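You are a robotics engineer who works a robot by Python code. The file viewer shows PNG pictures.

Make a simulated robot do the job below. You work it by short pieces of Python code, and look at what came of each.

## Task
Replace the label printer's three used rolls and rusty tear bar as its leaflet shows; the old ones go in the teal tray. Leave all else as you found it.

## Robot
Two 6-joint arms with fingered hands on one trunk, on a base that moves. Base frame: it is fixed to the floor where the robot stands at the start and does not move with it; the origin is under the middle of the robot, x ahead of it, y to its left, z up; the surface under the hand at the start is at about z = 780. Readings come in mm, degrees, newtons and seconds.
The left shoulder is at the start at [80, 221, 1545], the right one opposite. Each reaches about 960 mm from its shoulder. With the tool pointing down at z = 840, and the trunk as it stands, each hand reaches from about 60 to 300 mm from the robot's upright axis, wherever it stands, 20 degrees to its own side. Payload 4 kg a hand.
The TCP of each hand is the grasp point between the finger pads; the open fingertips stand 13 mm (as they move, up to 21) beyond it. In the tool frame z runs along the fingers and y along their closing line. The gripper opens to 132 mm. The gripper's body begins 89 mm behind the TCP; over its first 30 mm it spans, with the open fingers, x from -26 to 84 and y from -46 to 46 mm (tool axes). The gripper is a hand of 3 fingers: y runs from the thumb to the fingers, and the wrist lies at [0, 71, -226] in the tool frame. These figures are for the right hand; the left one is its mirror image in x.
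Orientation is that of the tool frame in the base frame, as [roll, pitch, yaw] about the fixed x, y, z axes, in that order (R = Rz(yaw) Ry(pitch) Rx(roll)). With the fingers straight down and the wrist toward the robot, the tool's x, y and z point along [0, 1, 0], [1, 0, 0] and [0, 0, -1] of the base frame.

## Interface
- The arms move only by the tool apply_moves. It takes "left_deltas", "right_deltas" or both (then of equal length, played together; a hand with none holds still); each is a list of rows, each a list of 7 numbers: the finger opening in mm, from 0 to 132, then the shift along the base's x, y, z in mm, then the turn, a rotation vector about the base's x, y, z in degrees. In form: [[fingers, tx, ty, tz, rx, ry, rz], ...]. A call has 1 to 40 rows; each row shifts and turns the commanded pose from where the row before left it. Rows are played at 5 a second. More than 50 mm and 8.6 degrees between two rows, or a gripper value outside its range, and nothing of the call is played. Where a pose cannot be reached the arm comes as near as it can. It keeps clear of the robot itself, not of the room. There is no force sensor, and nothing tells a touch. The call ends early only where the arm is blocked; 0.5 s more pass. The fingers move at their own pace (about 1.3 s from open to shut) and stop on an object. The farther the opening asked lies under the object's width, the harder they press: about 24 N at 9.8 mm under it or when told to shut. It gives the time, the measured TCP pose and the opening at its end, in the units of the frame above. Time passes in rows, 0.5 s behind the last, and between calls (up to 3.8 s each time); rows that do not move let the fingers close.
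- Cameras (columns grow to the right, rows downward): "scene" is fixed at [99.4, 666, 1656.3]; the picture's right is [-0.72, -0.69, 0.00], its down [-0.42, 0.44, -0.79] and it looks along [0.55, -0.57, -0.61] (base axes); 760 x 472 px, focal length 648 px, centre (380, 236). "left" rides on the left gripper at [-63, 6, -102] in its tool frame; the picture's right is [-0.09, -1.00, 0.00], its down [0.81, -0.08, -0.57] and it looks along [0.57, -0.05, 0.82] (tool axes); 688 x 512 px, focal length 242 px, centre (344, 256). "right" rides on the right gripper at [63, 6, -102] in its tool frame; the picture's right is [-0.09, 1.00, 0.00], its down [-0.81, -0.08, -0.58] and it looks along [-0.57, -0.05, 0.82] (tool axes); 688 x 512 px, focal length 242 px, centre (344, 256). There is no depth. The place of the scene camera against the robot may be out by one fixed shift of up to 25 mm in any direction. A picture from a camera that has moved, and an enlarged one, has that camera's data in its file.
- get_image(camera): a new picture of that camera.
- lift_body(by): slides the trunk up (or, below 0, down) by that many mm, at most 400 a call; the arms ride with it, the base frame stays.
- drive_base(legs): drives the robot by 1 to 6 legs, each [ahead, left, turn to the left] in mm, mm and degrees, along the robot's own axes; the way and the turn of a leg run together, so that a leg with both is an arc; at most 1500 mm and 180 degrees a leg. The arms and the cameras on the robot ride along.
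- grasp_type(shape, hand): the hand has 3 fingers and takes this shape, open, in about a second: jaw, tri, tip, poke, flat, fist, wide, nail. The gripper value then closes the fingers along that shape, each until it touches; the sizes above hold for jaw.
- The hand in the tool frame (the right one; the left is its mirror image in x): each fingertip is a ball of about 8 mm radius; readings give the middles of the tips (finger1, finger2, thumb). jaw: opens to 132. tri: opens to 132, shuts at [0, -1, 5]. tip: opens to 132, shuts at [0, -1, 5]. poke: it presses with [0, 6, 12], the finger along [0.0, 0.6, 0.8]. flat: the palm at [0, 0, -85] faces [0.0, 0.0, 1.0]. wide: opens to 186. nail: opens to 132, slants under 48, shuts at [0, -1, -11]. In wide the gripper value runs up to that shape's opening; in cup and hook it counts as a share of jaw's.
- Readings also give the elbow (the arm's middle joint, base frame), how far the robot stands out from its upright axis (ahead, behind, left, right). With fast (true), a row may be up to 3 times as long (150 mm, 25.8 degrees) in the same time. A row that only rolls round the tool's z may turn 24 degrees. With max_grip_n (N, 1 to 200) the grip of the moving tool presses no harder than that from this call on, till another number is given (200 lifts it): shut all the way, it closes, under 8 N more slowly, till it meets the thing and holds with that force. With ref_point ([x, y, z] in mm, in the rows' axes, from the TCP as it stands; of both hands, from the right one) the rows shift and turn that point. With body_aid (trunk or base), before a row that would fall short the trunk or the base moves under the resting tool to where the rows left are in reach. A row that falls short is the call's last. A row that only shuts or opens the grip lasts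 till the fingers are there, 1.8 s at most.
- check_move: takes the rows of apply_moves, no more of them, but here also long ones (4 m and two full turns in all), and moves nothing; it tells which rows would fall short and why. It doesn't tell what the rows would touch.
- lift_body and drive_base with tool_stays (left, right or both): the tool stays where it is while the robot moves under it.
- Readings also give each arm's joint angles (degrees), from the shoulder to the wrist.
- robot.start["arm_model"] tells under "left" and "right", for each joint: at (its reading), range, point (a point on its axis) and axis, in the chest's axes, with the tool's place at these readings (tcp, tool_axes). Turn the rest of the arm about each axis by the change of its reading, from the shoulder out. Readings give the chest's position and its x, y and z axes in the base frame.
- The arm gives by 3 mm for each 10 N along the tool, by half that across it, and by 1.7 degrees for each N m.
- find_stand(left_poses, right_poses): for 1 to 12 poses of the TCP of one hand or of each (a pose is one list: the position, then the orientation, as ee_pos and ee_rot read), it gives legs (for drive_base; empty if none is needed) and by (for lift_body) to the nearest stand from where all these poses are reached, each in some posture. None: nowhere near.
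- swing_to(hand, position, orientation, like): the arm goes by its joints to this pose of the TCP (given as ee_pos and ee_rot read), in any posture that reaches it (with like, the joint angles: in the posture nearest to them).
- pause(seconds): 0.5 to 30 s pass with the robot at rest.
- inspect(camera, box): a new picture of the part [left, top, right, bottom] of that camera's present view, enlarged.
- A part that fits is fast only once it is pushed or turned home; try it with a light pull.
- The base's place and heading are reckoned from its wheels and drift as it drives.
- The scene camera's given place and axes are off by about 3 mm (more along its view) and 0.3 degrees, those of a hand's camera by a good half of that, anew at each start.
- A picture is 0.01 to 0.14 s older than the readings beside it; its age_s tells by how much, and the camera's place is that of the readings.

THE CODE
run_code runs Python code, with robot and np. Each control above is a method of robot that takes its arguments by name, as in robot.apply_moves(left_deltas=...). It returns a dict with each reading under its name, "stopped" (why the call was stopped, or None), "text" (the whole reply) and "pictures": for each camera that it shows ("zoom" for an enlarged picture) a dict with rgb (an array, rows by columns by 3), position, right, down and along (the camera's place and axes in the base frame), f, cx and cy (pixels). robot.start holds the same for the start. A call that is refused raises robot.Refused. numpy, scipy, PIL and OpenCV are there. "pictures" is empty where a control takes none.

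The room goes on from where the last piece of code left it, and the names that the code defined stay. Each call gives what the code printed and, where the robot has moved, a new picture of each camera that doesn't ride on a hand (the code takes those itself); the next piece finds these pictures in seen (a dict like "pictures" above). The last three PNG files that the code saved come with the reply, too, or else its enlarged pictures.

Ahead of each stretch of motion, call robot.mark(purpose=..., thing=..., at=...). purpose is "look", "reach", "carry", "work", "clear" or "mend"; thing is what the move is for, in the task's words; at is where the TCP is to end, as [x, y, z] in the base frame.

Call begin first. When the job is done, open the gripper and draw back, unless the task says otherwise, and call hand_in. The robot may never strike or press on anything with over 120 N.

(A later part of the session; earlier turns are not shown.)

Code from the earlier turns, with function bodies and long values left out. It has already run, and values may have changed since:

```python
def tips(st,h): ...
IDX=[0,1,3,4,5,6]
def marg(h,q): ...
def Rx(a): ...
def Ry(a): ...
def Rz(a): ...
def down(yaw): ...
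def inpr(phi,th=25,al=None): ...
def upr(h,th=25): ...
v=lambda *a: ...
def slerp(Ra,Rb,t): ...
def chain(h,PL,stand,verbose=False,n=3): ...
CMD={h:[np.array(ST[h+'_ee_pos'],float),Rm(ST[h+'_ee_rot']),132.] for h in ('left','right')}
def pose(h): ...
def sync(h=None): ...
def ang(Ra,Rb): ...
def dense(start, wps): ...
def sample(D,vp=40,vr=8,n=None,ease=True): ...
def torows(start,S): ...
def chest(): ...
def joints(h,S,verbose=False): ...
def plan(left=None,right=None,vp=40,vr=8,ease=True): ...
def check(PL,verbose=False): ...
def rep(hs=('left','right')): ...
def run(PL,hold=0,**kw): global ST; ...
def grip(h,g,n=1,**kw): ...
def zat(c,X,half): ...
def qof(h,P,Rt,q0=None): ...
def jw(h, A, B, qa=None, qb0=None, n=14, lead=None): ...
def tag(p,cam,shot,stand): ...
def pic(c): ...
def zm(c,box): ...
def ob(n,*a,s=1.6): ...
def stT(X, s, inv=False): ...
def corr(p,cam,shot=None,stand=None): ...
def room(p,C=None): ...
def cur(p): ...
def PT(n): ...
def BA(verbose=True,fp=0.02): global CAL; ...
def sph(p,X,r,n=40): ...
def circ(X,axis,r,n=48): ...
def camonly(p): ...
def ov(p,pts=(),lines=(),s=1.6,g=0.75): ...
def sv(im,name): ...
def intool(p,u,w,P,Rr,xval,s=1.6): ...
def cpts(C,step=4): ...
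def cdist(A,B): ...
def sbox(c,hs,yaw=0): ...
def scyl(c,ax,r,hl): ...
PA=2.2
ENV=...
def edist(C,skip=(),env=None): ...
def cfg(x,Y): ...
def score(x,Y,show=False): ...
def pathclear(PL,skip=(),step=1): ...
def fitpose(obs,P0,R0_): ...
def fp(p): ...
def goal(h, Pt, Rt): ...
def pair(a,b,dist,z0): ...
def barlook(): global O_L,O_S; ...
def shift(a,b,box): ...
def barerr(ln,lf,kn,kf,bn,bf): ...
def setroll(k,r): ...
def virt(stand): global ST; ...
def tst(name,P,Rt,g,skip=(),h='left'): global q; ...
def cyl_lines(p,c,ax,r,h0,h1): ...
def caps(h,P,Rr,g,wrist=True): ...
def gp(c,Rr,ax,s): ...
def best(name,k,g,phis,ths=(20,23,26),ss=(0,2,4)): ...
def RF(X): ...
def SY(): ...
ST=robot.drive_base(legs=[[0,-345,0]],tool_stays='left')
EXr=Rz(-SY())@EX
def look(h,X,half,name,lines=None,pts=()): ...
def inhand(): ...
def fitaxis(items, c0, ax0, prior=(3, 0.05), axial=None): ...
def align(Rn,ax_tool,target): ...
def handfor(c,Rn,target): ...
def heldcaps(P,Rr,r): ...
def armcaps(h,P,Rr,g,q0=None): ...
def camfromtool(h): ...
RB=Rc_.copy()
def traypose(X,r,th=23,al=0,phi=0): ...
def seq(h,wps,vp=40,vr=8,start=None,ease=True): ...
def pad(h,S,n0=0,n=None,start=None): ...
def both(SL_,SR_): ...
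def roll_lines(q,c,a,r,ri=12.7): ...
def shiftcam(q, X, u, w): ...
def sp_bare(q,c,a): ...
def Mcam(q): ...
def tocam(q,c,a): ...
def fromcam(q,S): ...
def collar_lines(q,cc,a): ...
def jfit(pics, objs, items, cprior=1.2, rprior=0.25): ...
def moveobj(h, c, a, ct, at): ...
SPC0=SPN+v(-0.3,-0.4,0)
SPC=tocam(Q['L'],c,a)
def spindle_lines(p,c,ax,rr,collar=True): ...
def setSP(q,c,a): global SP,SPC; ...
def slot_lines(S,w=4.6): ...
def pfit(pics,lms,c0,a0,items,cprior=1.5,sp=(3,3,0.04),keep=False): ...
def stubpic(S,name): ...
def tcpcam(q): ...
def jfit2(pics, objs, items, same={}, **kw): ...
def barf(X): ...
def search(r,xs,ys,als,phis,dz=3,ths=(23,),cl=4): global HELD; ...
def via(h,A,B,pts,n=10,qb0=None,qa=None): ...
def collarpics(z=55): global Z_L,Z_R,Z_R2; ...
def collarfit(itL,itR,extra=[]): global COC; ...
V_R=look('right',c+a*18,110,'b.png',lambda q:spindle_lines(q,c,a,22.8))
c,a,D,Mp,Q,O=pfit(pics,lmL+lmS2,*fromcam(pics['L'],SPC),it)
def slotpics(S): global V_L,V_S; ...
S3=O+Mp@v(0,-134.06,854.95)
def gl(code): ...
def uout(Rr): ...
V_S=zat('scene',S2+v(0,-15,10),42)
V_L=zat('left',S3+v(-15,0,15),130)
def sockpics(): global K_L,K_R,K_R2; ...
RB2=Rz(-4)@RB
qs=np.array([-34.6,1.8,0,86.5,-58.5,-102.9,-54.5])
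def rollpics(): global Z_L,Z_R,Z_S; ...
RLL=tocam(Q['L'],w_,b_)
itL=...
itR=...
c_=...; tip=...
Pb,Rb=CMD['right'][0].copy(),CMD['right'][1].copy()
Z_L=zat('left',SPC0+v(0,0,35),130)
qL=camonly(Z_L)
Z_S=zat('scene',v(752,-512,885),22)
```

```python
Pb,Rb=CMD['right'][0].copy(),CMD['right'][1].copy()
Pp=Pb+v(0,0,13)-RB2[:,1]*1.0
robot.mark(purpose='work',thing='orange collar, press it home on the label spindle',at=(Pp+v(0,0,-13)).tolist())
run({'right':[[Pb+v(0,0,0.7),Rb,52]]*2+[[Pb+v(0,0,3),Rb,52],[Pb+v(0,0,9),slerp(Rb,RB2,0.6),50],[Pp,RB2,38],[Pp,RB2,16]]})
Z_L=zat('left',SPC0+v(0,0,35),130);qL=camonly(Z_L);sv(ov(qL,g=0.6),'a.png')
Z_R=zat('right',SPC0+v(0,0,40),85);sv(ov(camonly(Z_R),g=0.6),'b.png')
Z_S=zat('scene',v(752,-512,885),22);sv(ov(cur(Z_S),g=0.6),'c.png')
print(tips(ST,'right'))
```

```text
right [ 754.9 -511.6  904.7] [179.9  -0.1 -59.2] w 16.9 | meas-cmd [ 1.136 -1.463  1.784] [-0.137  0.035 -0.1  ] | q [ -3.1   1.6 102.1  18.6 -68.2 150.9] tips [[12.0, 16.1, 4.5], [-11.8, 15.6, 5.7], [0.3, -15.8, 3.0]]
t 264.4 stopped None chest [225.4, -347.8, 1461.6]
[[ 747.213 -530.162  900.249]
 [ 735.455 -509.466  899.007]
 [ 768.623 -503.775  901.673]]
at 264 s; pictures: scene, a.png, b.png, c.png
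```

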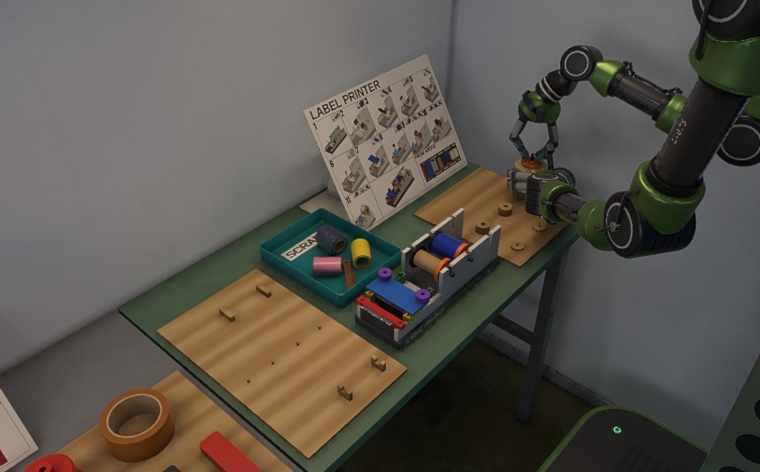

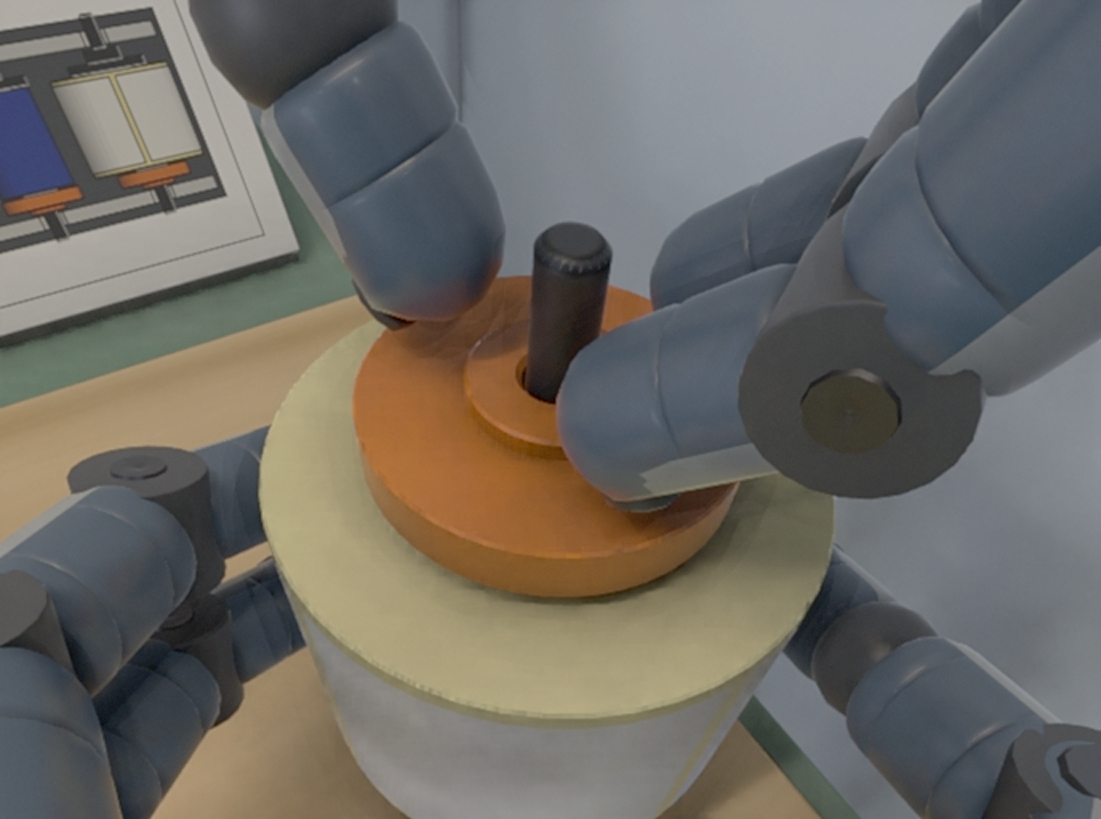

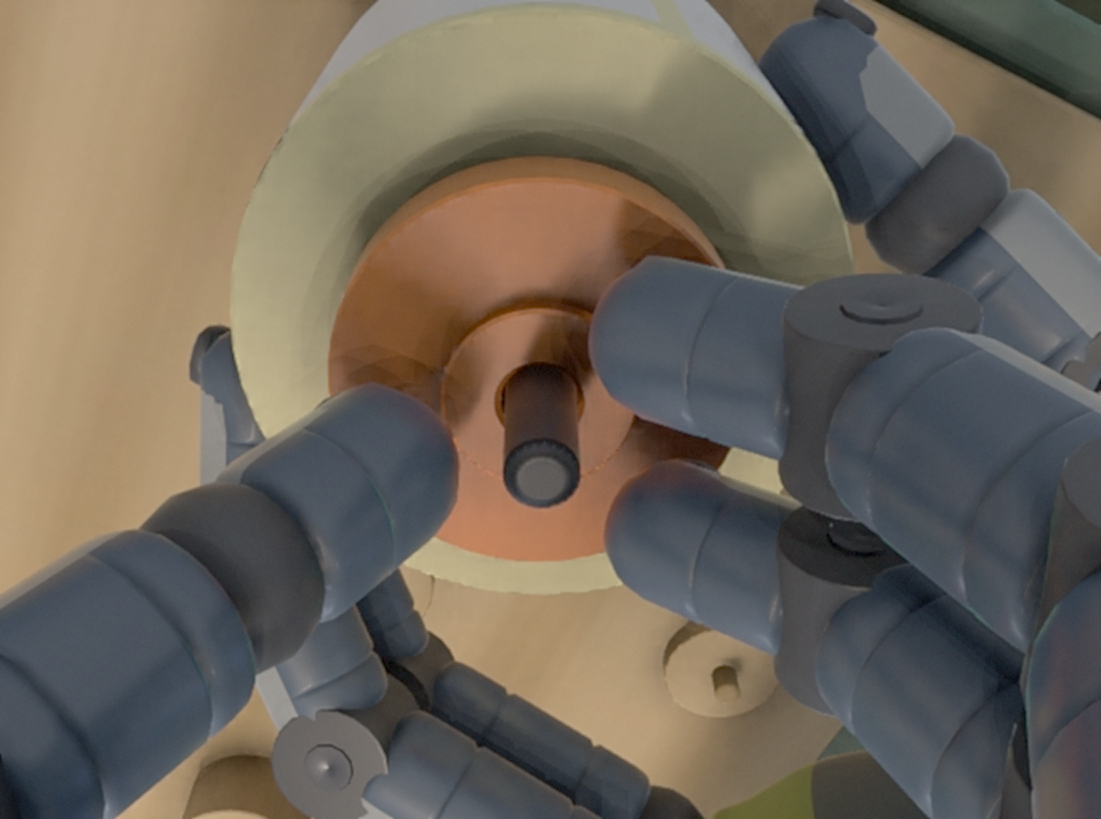

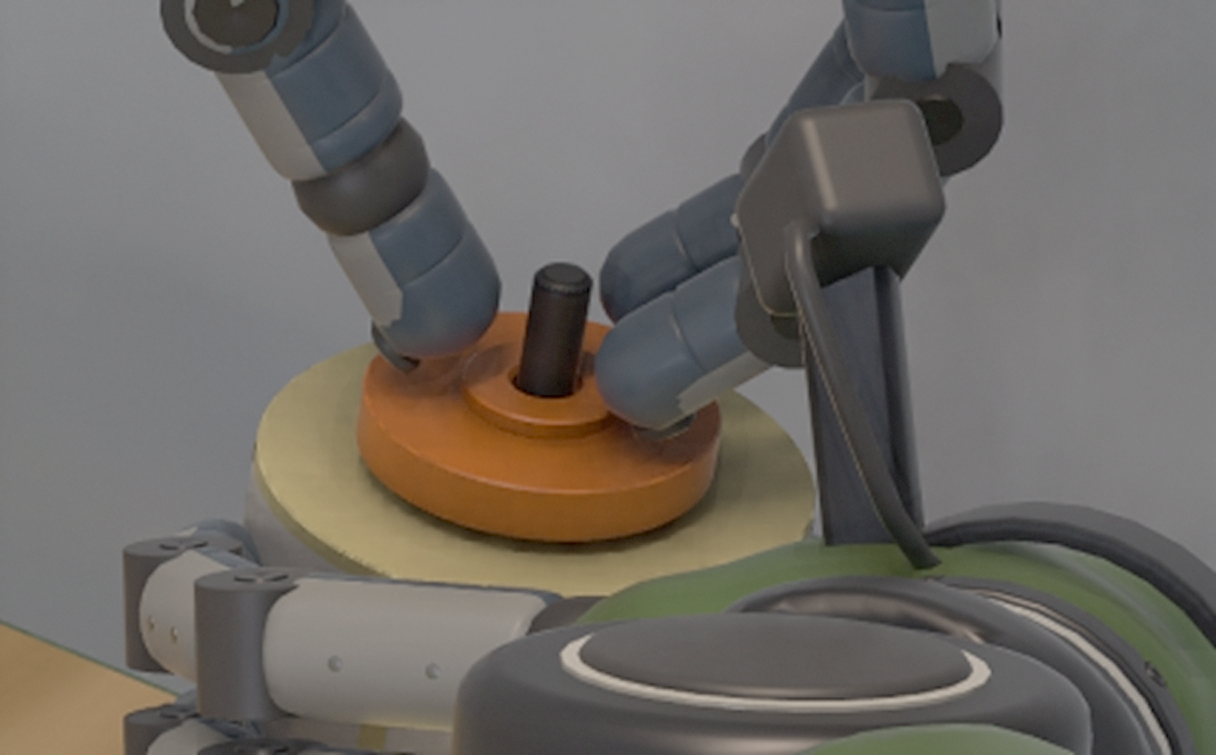

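```python
L0,S0_=Z_L,Z_S
run({'right':[[Pp+v(0,0,z),RB2,16] for z in (-2.5,-5,-7,-9,-9)]})
Z_L=zat('left',SPC0+v(0,0,35),130);qL=camonly(Z_L);sv(ov(qL,g=0.6),'a.png')
Z_R=zat('right',SPC0+v(0,0,40),85);sv(ov(camonly(Z_R),g=0.6),'b.png')
Z_S=zat('scene',v(752,-512,885),22);sv(ov(cur(Z_S),g=0.6),'c.png')
print(tips(ST,'right'))
```

```text
right [ 754.9 -510.5  900.3] [179.9  -0.2 -59.2] w 16.1 | meas-cmd [ 1.136 -0.363  6.384] [-0.223 -0.017 -0.1  ] | q [ -3.1   1.6 101.2  18.6 -67.3 150.7] tips [[12.2, 15.7, 4.5], [-12.0, 17.5, 5.8], [0.1, -16.8, 3.9]]
t 265.5 stopped None chest [223.8, -347.9, 1460.4]
[[ 747.662 -529.036  895.87 ]
 [ 733.725 -509.176  894.489]
 [ 769.383 -501.999  896.371]]
at 266 s; pictures: scene, a.png, b.png, c.png
```

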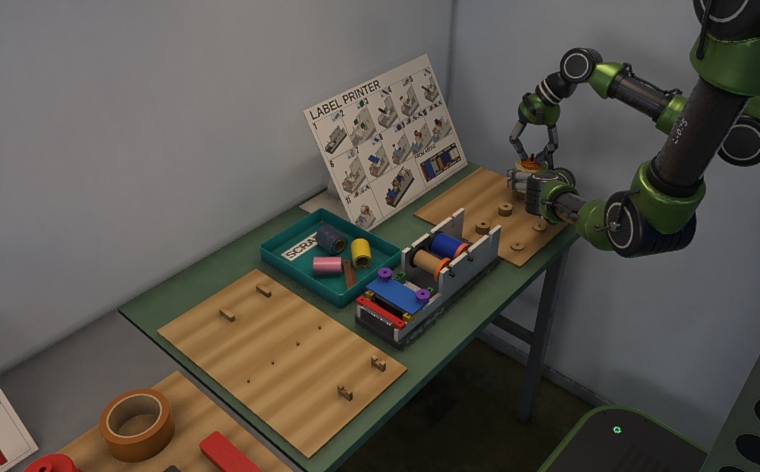

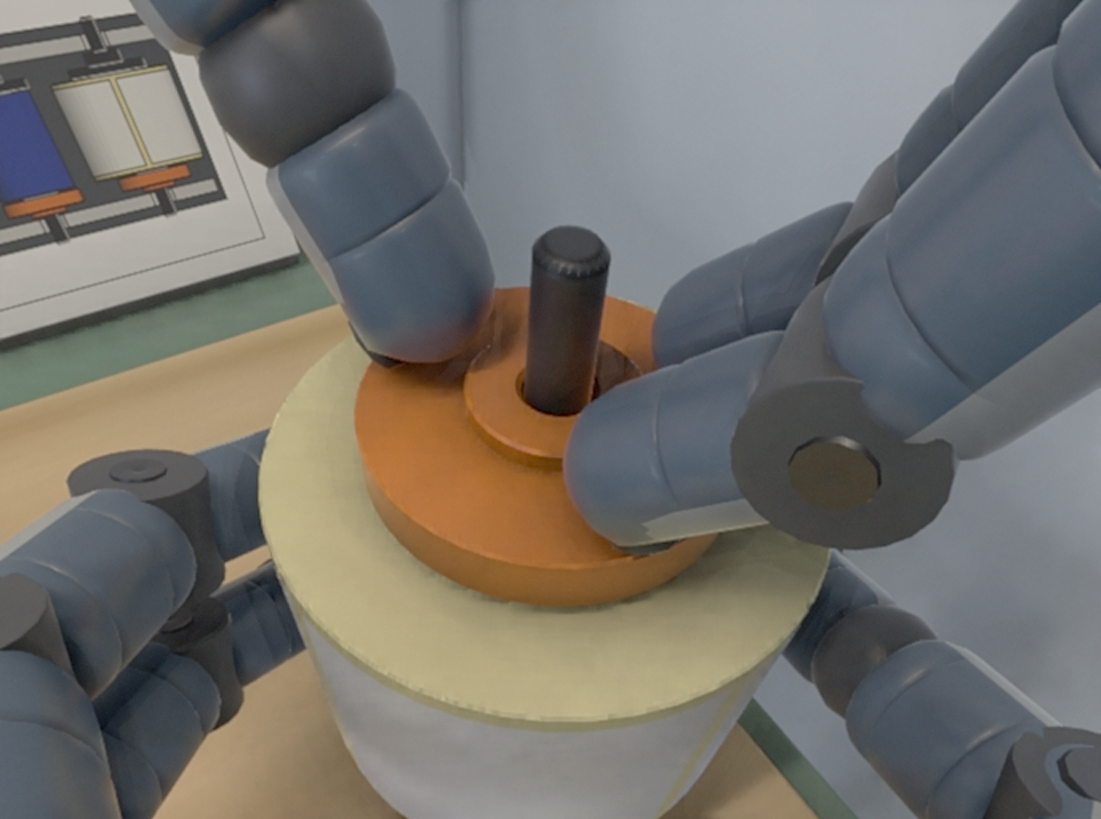

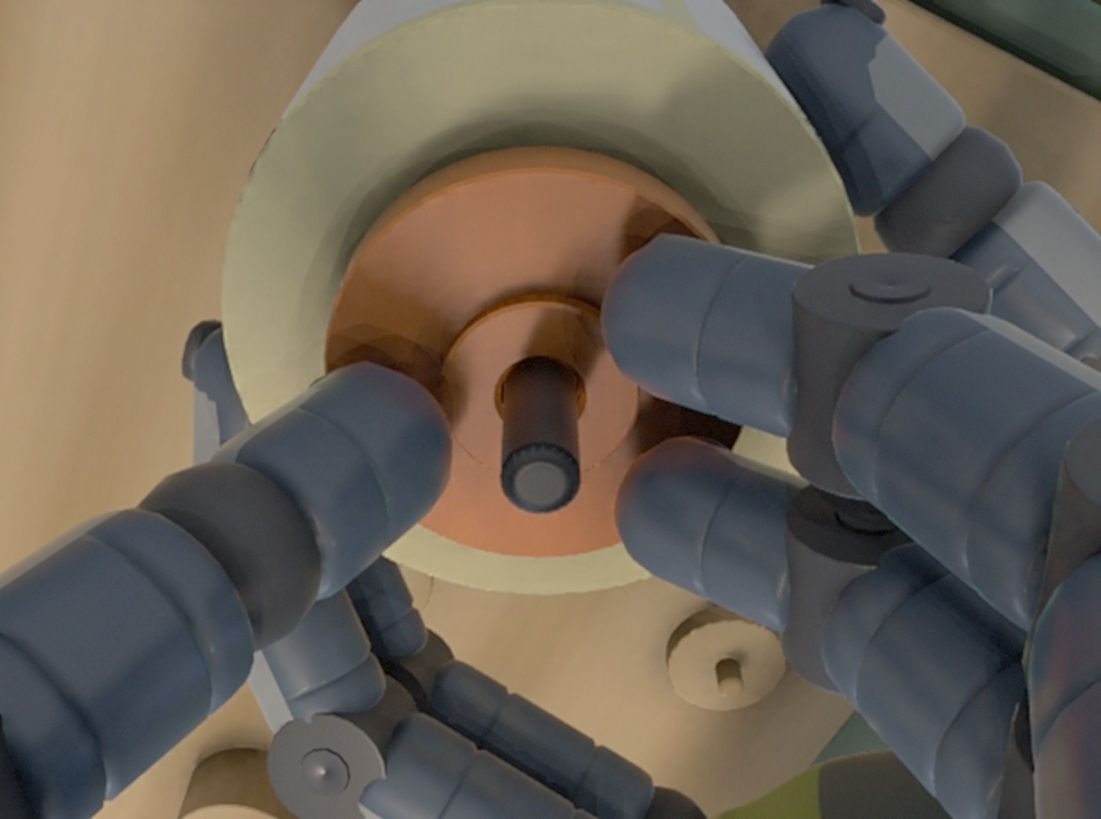

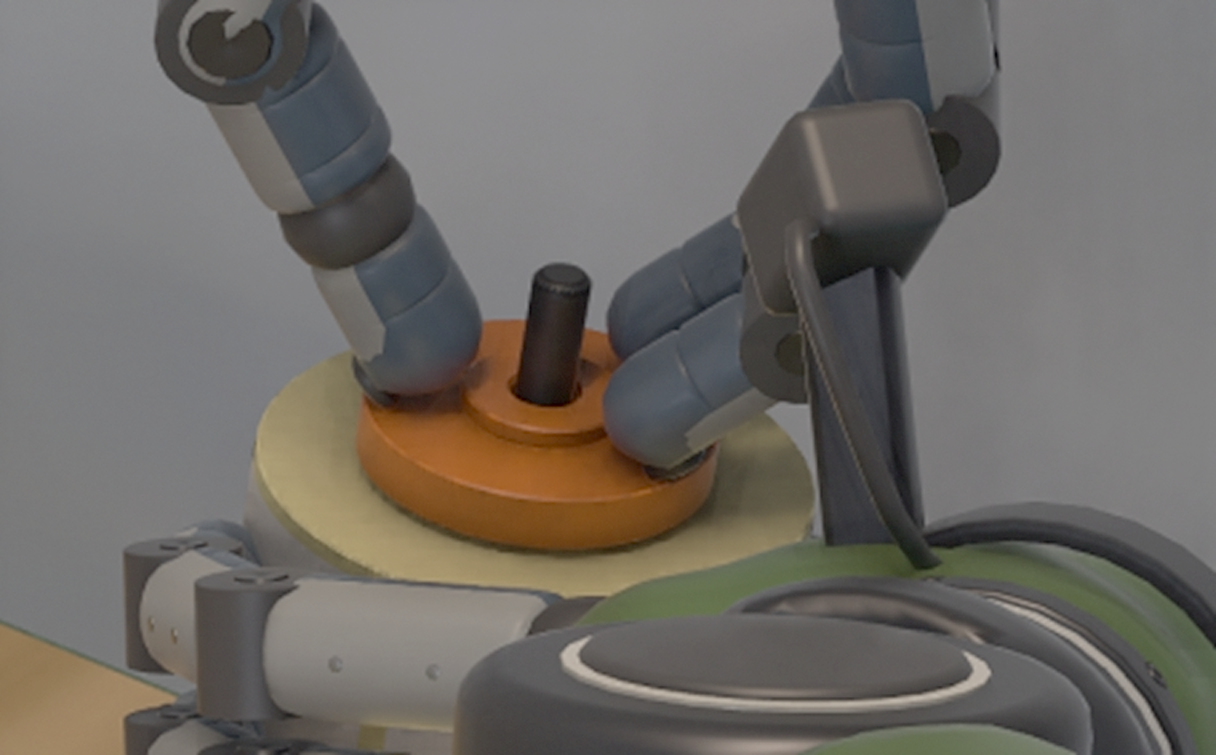

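```python
Pb=CMD['right'][0].copy();Pc,Rc0=CMD['left'][0].copy(),CMD['left'][1].copy()
HELD=[(37.3,True)]
for k in ('spin','spin_t','spin_f'): ENV.pop(k,None)
for PE in (v(790,-600,975),v(740,-610,990),v(700,-620,1000)):
    SB=[[Pb+v(0,0,6),RB2,16],[Pb+v(0,0,17),RB2,24]]+seq('right',[(Pb+v(0,0,45)+RB[:,0]*10,RB2,45,15),(PE,RB2,70)],vp=28,start=[Pb+v(0,0,17),RB2,24])
    PL={'right':SB};print(PE);check(PL);pathclear(PL)
    CB=armcaps('right',PE,RB2,70)[0];print(cdist(armcaps('left',Pc,Rc0,60)[0],CB))
```

```text
[ 790. -600.  975.]
right 8 rows; min margin 20.6 end [  8.988  10.563 102.727  24.552 -81.478 143.562]
every row is in reach
right fingertips at the last pose, as now bent (base frame): [[782.0, -620.0, 971.0], [769.0, -599.0, 971.0], [805.0, -592.0, 972.0]]
{'right': (41.0, 'roomwall', 'wrist', 7), 'arms': (np.float64(2.7), 'held', 'fa_dist', 0)}
(np.float64(106.3), 'held', 'th_dist')
[ 740. -610.  990.]
right 9 rows; min margin 20.6 end [ 11.591   4.471 113.11   25.704 -86.36  143.254]
every row is in reach
right fingertips at the last pose, as now bent (base frame): [[732.0, -630.0, 986.0], [719.0, -609.0, 986.0], [755.0, -602.0, 987.0]]
{'right': (32.1, 'roomwall', 'wrist', 8), 'arms': (np.float64(2.7), 'held', 'fa_dist', 0)}
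(np.float64(101.9), 'stub', 'th_dist')
[ 700. -620. 1000.]
right 10 rows; min margin 20.6 end [ 14.493  -0.252 120.424  27.143 -89.811 142.131]
every row is in reach
right fingertips at the last pose, as now bent (base frame): [[692.0, -640.0, 996.0], [680.0, -619.0, 996.0], [715.0, -612.0, 997.0]]
{'right': (22.9, 'roomwall', 'wrist', 9), 'arms': (np.float64(2.7), 'held', 'fa_dist', 0)}
(np.float64(113.8), 'cam', 'th_dist')
at 266 s; pictures: scene
```

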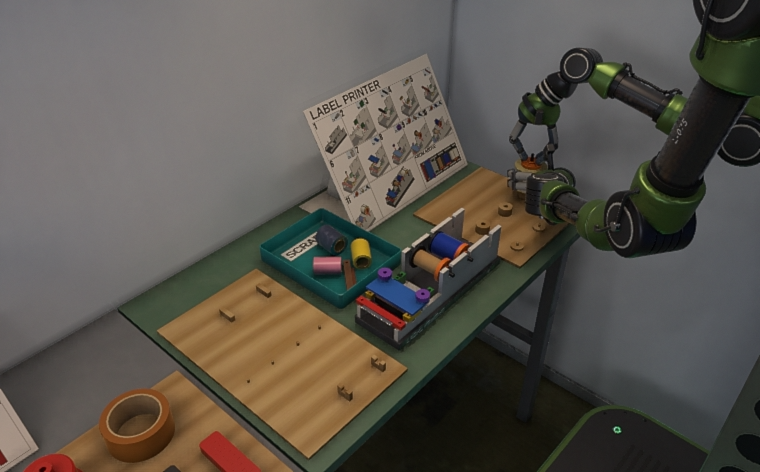

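```python
PE=v(790,-585,985)
SB=[[Pb+v(0,0,6),RB2,16],[Pb+v(0,0,17),RB2,24]]+seq('right',[(Pb+v(0,0,50)+RB[:,0]*10,RB2,45,15),(PE,RB2,70)],vp=28,start=[Pb+v(0,0,17),RB2,24])
robot.mark(purpose='clear',thing='orange collar of the label spindle',at=PE.tolist())
run({'right':SB})
L1=zat('left',SPC0+v(0,0,35),130);sv(ov(camonly(L1),g=0.6),'a.png')
robot.mark(purpose='work',thing='label spindle, light lift to try the collar',at=(Pc+v(0,0,11)).tolist())
run({'left':[[Pc+v(0,0,z),Rc0,60] for z in (3,7,11)]})
Z_L=zat('left',SPC0+v(0,0,46),130);sv(ov(camonly(Z_L),g=0.6),'b.png')
Z_S=zat('scene',v(752,-512,865),36);sv(ov(cur(Z_S),g=0.6),'c.png')
```

```text
right [ 789.  -584.9  984.4] [179.9   0.  -59.2] w 69.6 | meas-cmd [-1.   0.1 -0.6] [-0.051  0.086 -0.1  ] | q [  7.2  10.  105.9  23.4 -82.9 146.1] tips [[12.5, 43.1, 4.1], [-12.0, 41.8, 4.4], [0.2, -43.8, 4.2]]
t 267.6 stopped None chest [224.9, -347.8, 1459.2]
left [ 751.1 -512.   858.5] [179.8  66.8 144.8] w 66.4 | meas-cmd [-2.191  1.908 -2.187] [ 0.062  0.132 -0.016] | q [-33.5   4.4  67.7  83.4 -41.7   7.8] tips [[-12.3, 42.2, 4.8], [12.3, 42.6, 5.3], [0.4, -40.8, 3.0]]
t 268.5 stopped None chest [225.2, -348.2, 1459.2]
at 269 s; pictures: scene, a.png, b.png, c.png
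```

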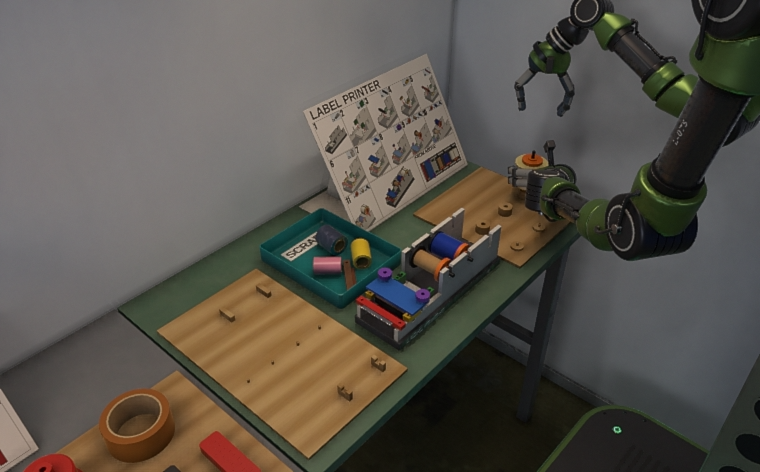

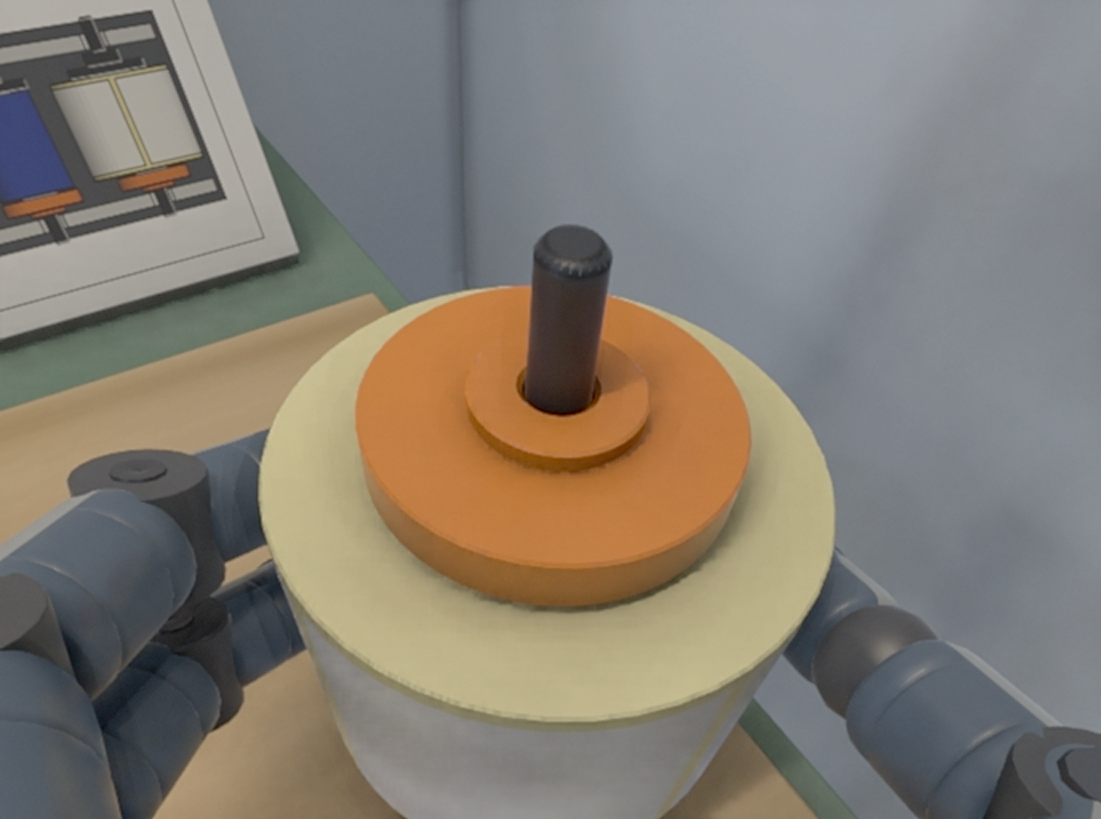

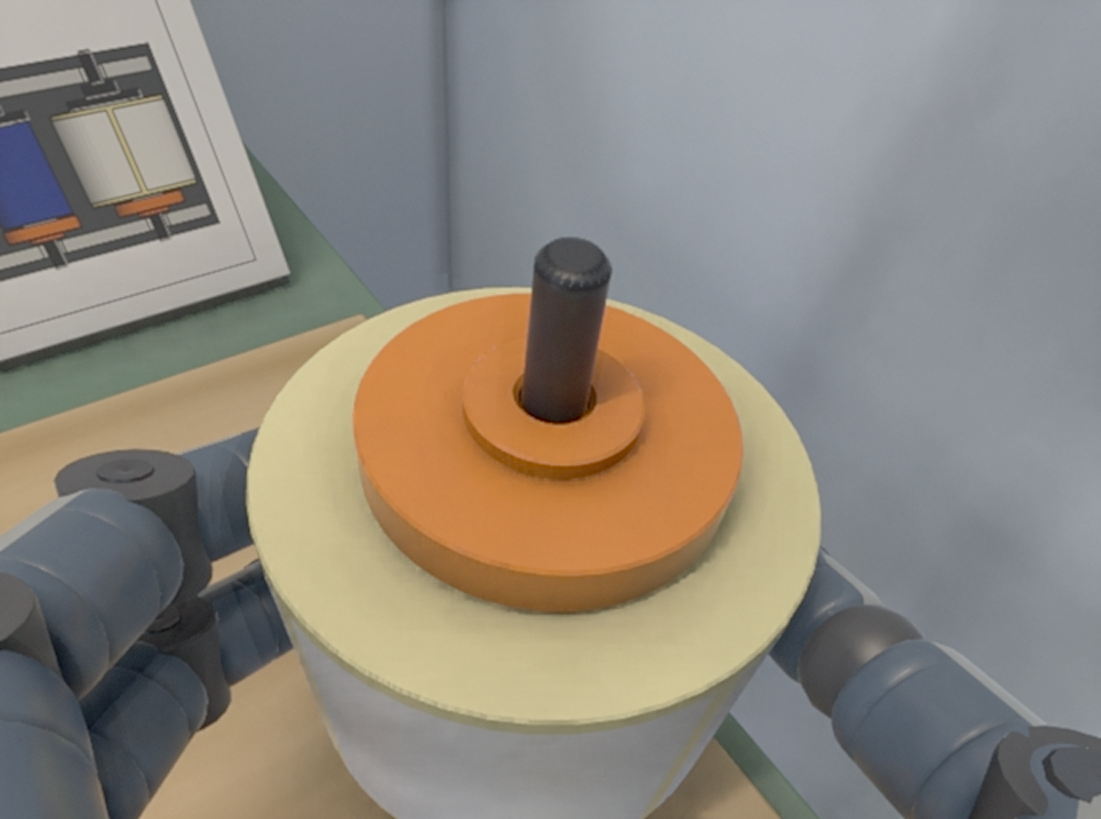

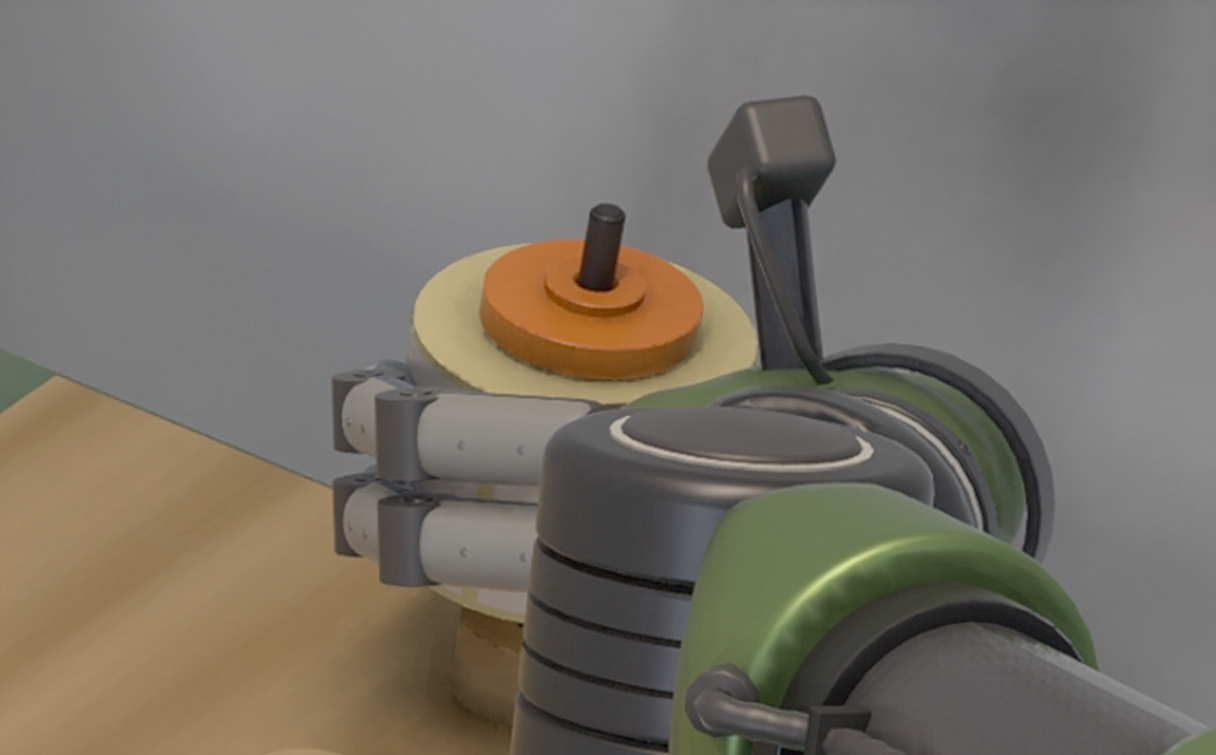

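```python
robot.mark(purpose='carry',thing='new label roll on its spindle, to the rear slot',at=(S3+v(0,0,2)).tolist())
z0=ST['chest position'][2];p0={h:pose(h)[0] for h in ('left','right')}
ST=robot.lift_body(by=75)
print(ST['stopped'],ST['chest position'],[pose(h)[0]-p0[h] for h in p0])
for h in CMD: CMD[h][0]=CMD[h][0]+v(0,0,75)
rep(['left','right'])
Z_L=zat('left',SPC0+v(0,0,86+30),150);sv(ov(camonly(Z_L),g=0.6),'a.png')
Z_R=zat('right',SPC0+v(0,0,86+10),90);sv(ov(camonly(Z_R),g=0.6),'b.png')
Z_S=zat('scene',v(752,-512,915),48);sv(ov(cur(Z_S),g=0.6),'c.png')
```

```text
None [226.5, -348.7, 1536.1] [array([ 1.6, -0.7, 73.3]), array([ 0.4, -1.4, 76.6])]
left [ 752.7 -512.7  931.8] [179.9  66.9 144.9] w 66.4 | meas-cmd [-0.591  1.208 -3.887] [-0.028  0.073 -0.008] | q [-33.5   4.6  67.4  83.7 -41.7   7.5] tips [[-12.3, 42.2, 4.8], [12.3, 42.6, 5.3], [0.4, -40.8, 3.0]]
right [ 789.6 -586.5 1061. ] [179.9   0.  -59.2] w 69.7 | meas-cmd [-0.4 -1.5  1. ] [-0.051  0.086 -0.1  ] | q [  7.3   9.8 106.   23.4 -82.9 146. ] tips [[12.5, 43.1, 4.1], [-12.0, 43.3, 5.8], [0.2, -43.8, 4.2]]
t 270.1 stopped None chest [226.5, -348.7, 1536.1]
at 270 s; pictures: scene, a.png, b.png, c.png
```

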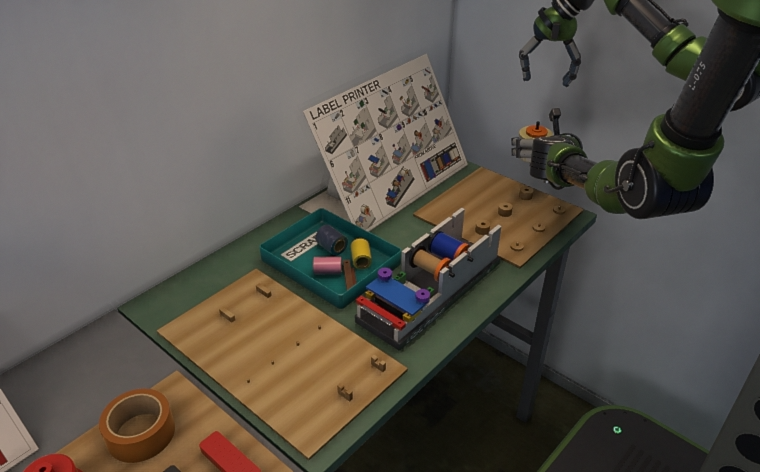

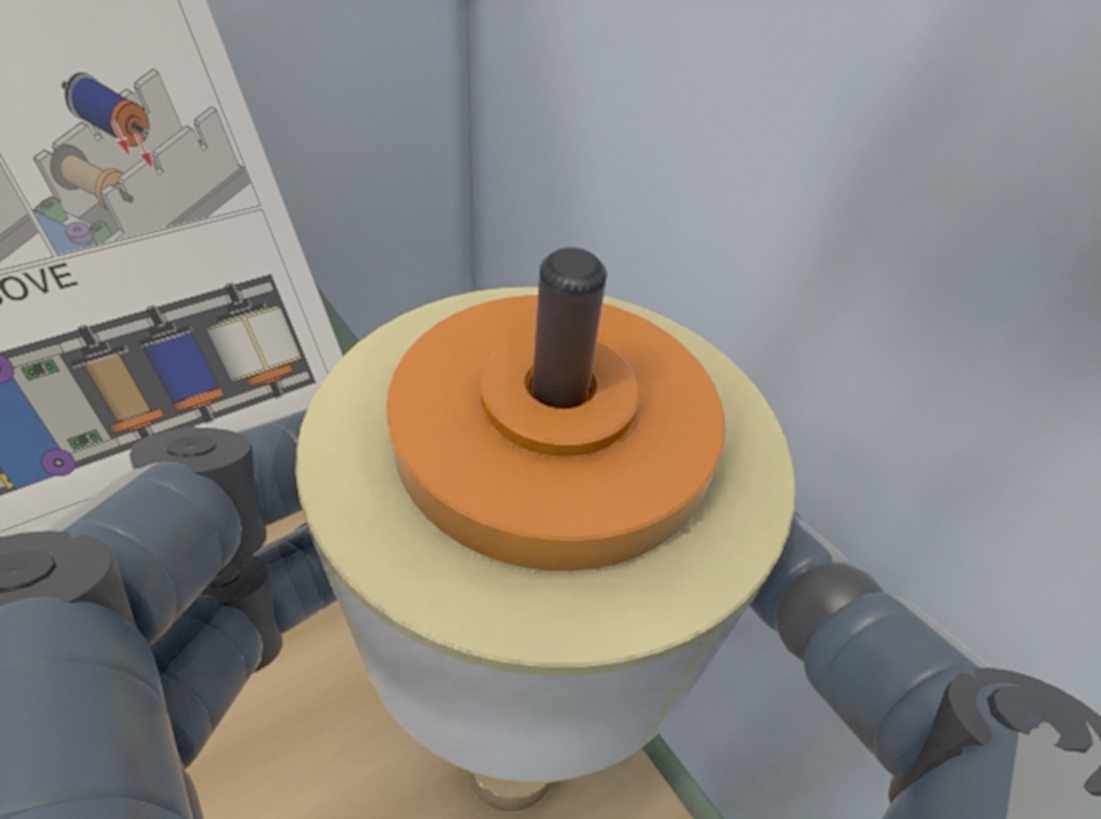

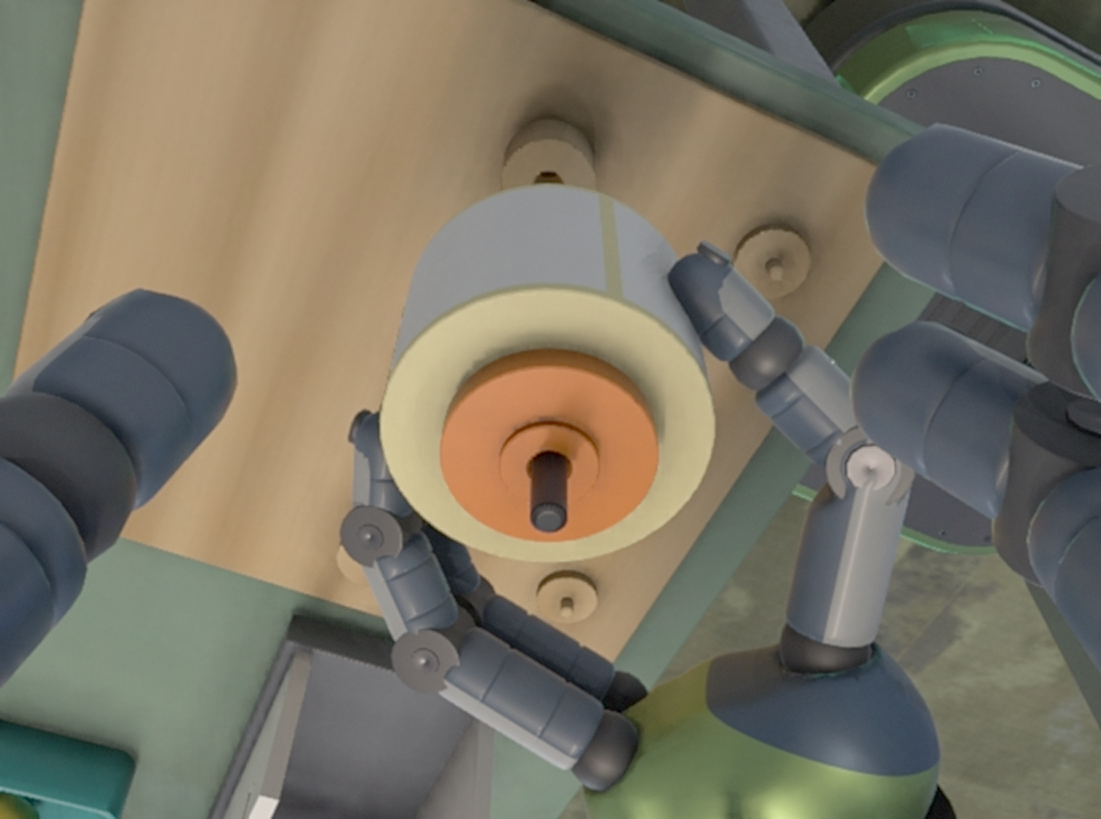

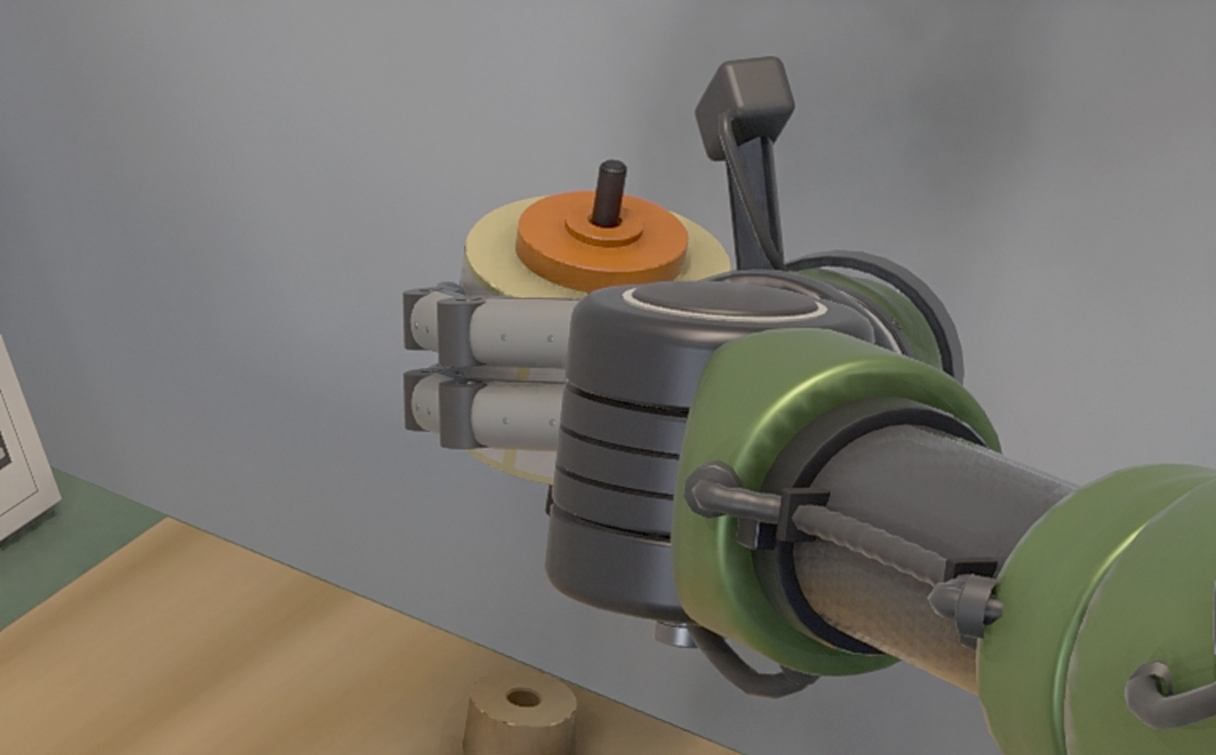

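```python
pics={'L':camonly(Z_L),'R':camonly(Z_R),'S':cur(Z_S)}
w_,b_=fromcam(pics['L'],RLL)
it=[('L',0,573,263,'pt',-57.3,0),('L',0,387,405,'circ',-36.2,24),('L',0,726,425,'circ',-36.2,24),('L',0,565,537,'circ',-36.1,24),('L',0,565,571,'circ',-29.2,24),('L',0,562,446,'circ',-39.1,11),('R',0,548,518,'pt',-57.3,0),('R',0,441,450,'circ',-36.2,24),('R',0,659,447,'circ',-36.2,24),('R',0,550,541,'circ',-36.5,23.6),('R',0,550,349,'circ',-29.2,24),('S',0,614,166,'pt',-57.3,0),('S',0,516,237,'circ',-36.2,24),('S',0,689,245,'circ',-36.2,24),('S',0,546,507,'side',56,4),
('L',1,296,460,'circ',-27.7,37.3),('L',1,795,485,'circ',-27.7,37.3),('L',1,530,287,'circ',-27.7,37.3),('L',1,565,665,'circ',-27.7,37.3),('L',1,535,781,'circ',27.7,37.3),('R',1,380,425,'circ',-27.7,37.3),('R',1,715,418,'circ',-27.7,37.3),('R',1,547,289,'circ',-27.7,37.3),('R',1,548,560,'circ',-27.7,37.3),('R',1,550,183,'circ',27.7,37.3),('S',1,464,243,'circ',-27.7,37.3),('S',1,520,479,'circ',27.7,37.3)]
O_,Q=jfit(pics,[(w_-v(0,0,0.8),b_,1,1,0.01),(w_,b_,1,1,0.01)],it,cprior=1.5)
(s_,a_),(w_,b_)=O_;print('spindle',s_,a_,'white',w_,b_)
am=(a_+b_)/np.linalg.norm(a_+b_)
setSP(Q['L'],s_,am);RLL=tocam(Q['L'],w_,b_)
Pc,Rc0=CMD['left'][0].copy(),CMD['left'][1].copy()
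Ph,Rh=handfor(S3+v(0,0,44),inpr(-33,23,PA-SY()),EXr);Ph=Ph+v(0.7,-1.2,2)
A_=(Pc,Rc0,60);B_=(Ph+v(0,0,36),Rh,60)
qb=qof('left',B_[0],B_[1],qs);print(qb,Ph)
W=via('left',A_,B_,[(738,-420,950),(718,-290,955)],n=10,qb0=qb)
S_=seq('left',W[:-1]+[(B_[0],Rh,60,16),(Ph,Rh,60)],vp=30,vr=7.5)
PL={'left':S_};check(PL);pathclear(PL)
q=np.array(ST['left_joint angles'])
for s in S_:
    Cs,q,m=armcaps('left',s[0],s[1],s[2],q);print(s[0],q[IDX].round(0),edist(Cs)[:2])
```

```text
res [ 1.  0. -1.  0. -3.  0.  1.  0.  1. -1. -0. -0. -2. -1.  0.  4.  2. -0.  1.  1. -1.  1. -1.  1.  1. -1. -1.  0.  1. -1.] cam shifts [ 0.   0.3  0.3  0.2 -0.1  0.4 -0.3 -0.7 -0.2]
spindle [ 752.832 -512.683  929.338] [-0.008 -0.003 -1.   ] white [ 753.617 -512.659  929.974] [ 0.002 -0.006 -1.   ]
SP (array([2.656, 1.271, 1.863]), array([ 0.92 , -0.006,  0.392]))
[ -39.669    7.981    0.      72.057  -71.147 -109.337  -54.324] [ 708.632 -220.694  902.215]
left 29 rows; min margin 6.2 end [ -39.676   10.235   62.752  -68.971 -106.936  -47.347]
every row is in reach
left fingertips at the last pose, as now bent (base frame): [[699.0, -250.0, 869.0], [721.0, -256.0, 877.0], [708.0, -184.0, 920.0]]
{'left': (5.5, 'wallN', 'held', 28), 'arms': (np.float64(98.4), 'stub', 'fb_dist', 0)}
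[ 752.503 -509.087  936.448] [-32.   5.  68.  81. -45.   7.] [(68.1, 'sock3', 'stub'), (88.4, 'rboard', 'stub')]
[ 750.926 -499.447  937.972] [-30.   4.  69.  75. -49.   5.] [(70.4, 'sock3', 'stub'), (90.6, 'rboard', 'stub')]
[ 749.35  -489.806  939.496] [-28.   4.  71.  69. -54.   3.] [(74.6, 'sock3', 'stub'), (86.8, 'sock2', 'stub')]
[ 747.758 -480.055  941.02 ] [-26.   4.  73.  64. -58.  -0.] [(81.1, 'sock3', 'stub'), (84.2, 'sock2', 'stub')]
[ 746.149 -470.187  942.543] [-24.   3.  74.  58. -63.  -3.] [(83.8, 'sock2', 'stub'), (89.3, 'sock3', 'stub')]
[ 744.54  -460.319  944.067] [-22.   3.  76.  53. -68.  -6.] [(85.6, 'sock2', 'stub'), (98.2, 'sock3', 'held')]
[ 742.909 -450.294  945.577] [-21.   3.  78.  48. -72.  -9.] [(88.8, 'sock2', 'stub'), (101.7, 'sock3', 'held')]
[ 741.26  -440.127  947.074] [-20.   4.  80.  43. -76. -12.] [(93.1, 'sock2', 'stub'), (100.3, 'wallN', 'ball')]
[ 739.611 -429.961  948.57 ] [-19.   4.  81.  38. -80. -16.] [(95.9, 'sock2', 'held'), (98.0, 'wallN', 'ball')]
[ 737.933 -419.558  950.02 ] [-19.   4.  83.  33. -84. -19.] [(97.0, 'sock2', 'held'), (98.5, 'wallN', 'ball')]
[ 736.238 -409.022  951.441] [-18.   4.  85.  28. -87. -23.] [(98.4, 'sock2', 'held'), (101.2, 'wallN', 'ball')]
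[ 734.543 -398.482  952.859] [-18.   5.  87.  23. -90. -27.] [(95.1, 'wallN', 'th_pip'), (100.2, 'sock2', 'held')]
[ 732.818 -387.62   954.056] [-19.   5.  88.  17. -93. -30.] [(85.9, 'wallN', 'th_pip'), (102.8, 'sock2', 'held')]
[ 731.087 -376.689  955.201] [-19.   5.  90.  11. -96. -34.] [(79.9, 'wallN', 'th_pip'), (98.4, 'wallF', 'th_dip')]
[ 729.352 -365.701  956.273] [-20.   6.  91.   5. -98. -38.] [(77.3, 'wallN', 'th_pip'), (88.1, 'wallF', 'th_dip')]
[ 727.603 -354.383  956.864] [ -21.    6.   92.   -1. -100.  -41.] [(72.6, 'wallN', 'th_dip'), (80.4, 'wallF', 'th_dip')]
[ 725.852 -343.056  957.44 ] [ -23.    6.   93.   -7. -102.  -45.] [(68.8, 'wallN', 'th_dip'), (74.2, 'wallF', 'th_dist')]
[ 724.102 -331.532  957.583] [ -24.    6.   94.  -14. -103.  -48.] [(67.1, 'wallF', 'held'), (68.2, 'wallN', 'th_dip')]
[ 722.353 -319.812  957.257] [ -26.    6.   94.  -20. -104.  -51.] [(58.9, 'wallF', 'held'), (65.8, 'wallN', 'th_dist')]
[ 720.606 -308.069  956.867] [ -28.    6.   94.  -27. -105.  -54.] [(51.7, 'wallF', 'held'), (62.3, 'wallN', 'held')]
[ 718.88  -295.998  955.386] [ -30.    6.   93.  -34. -105.  -56.] [(44.7, 'wallF', 'held'), (54.1, 'wallN', 'held')]
[ 717.158 -283.899  953.79 ] [ -32.    6.   91.  -40. -106.  -58.] [(39.5, 'wallF', 'held'), (47.7, 'wallN', 'held')]
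[ 715.446 -271.563  951.485] [ -34.    6.   89.  -47. -106.  -59.] [(36.0, 'wallF', 'held'), (42.9, 'wallN', 'held')]
[ 713.747 -259.054  948.59 ] [ -36.    6.   86.  -54. -106.  -59.] [(32.4, 'wallF', 'held'), (37.9, 'wallN', 'held')]
[ 712.039 -246.41   945.504] [ -37.    6.   83.  -60. -107.  -58.] [(29.2, 'wallF', 'held'), (33.1, 'wallN', 'held')]
[ 710.315 -233.398  941.816] [ -39.    7.   78.  -66. -108.  -56.] [(26.7, 'wallF', 'held'), (29.2, 'wallN', 'held')]
[ 708.715 -221.322  931.166] [ -40.    8.   71.  -70. -109.  -53.] [(19.0, 'wallF', 'held'), (20.4, 'wallN', 'held')]
[ 708.632 -220.694  910.91 ] [ -40.   10.   65.  -69. -108.  -49.] [(9.0, 'wallN', 'held'), (9.8, 'wallF', 'held')]
[ 708.632 -220.694  902.215] [ -40.   10.   63.  -69. -107.  -47.] [(5.5, 'wallN', 'held'), (6.5, 'wallF', 'held')]
at 270 s; pictures: scene
```

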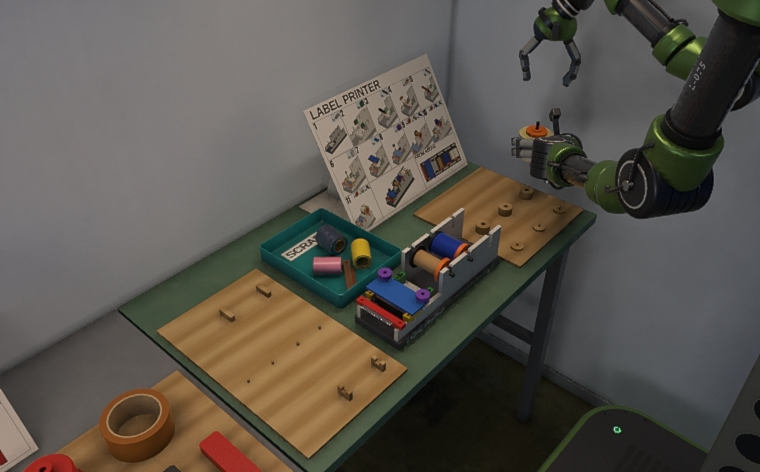

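```python
S_=S_[:-3]+[[Ph+v(0,-1,z),Rh,60] for z in (31,)]+[[Ph+v(0,0,z),Rh,60] for z in (17,6,0)]
run({'left':S_})
def slotpics3():
    global V_L,V_S,V_S2
    V_L=zat('left',S3+v(-25,0,32),170);qL=camonly(V_L);c,a=fromcam(qL,SPC);print('by readings',Mp.T@(c-O),Mp.T@a)
    sv(ov(qL,[],[circ(c-a*57.3,a,3),circ(c-a*39.3,a,11)],g=0.55),'a.png')
    V_S=zat('scene',S3+v(0,20,25),40);sv(ov(V_S,g=0.55),'b.png')
    global V_R
    V_R=zat('right',S3+v(0,0,20),50);sv(ov(camonly(V_R),g=0.55),'c.png')
slotpics3()
```

```text
left [ 707.6 -220.7  899.6] [-144.7  -18.8  -11.7] w 66.5 | meas-cmd [-1.032 -0.006 -2.615] [0.159 0.212 0.003] | q [ -40.2    9.8   63.3  -69.  -107.5  -47.4] tips [[-12.3, 42.2, 4.8], [12.3, 42.6, 5.3], [-0.1, -42.3, 3.6]]
t 276.6 stopped None chest [226.5, -348.7, 1536.1]
by readings [  -1.905 -134.757  898.38 ] [ 1.     0.001 -0.005]
at 277 s; pictures: scene, a.png, b.png, c.png
```

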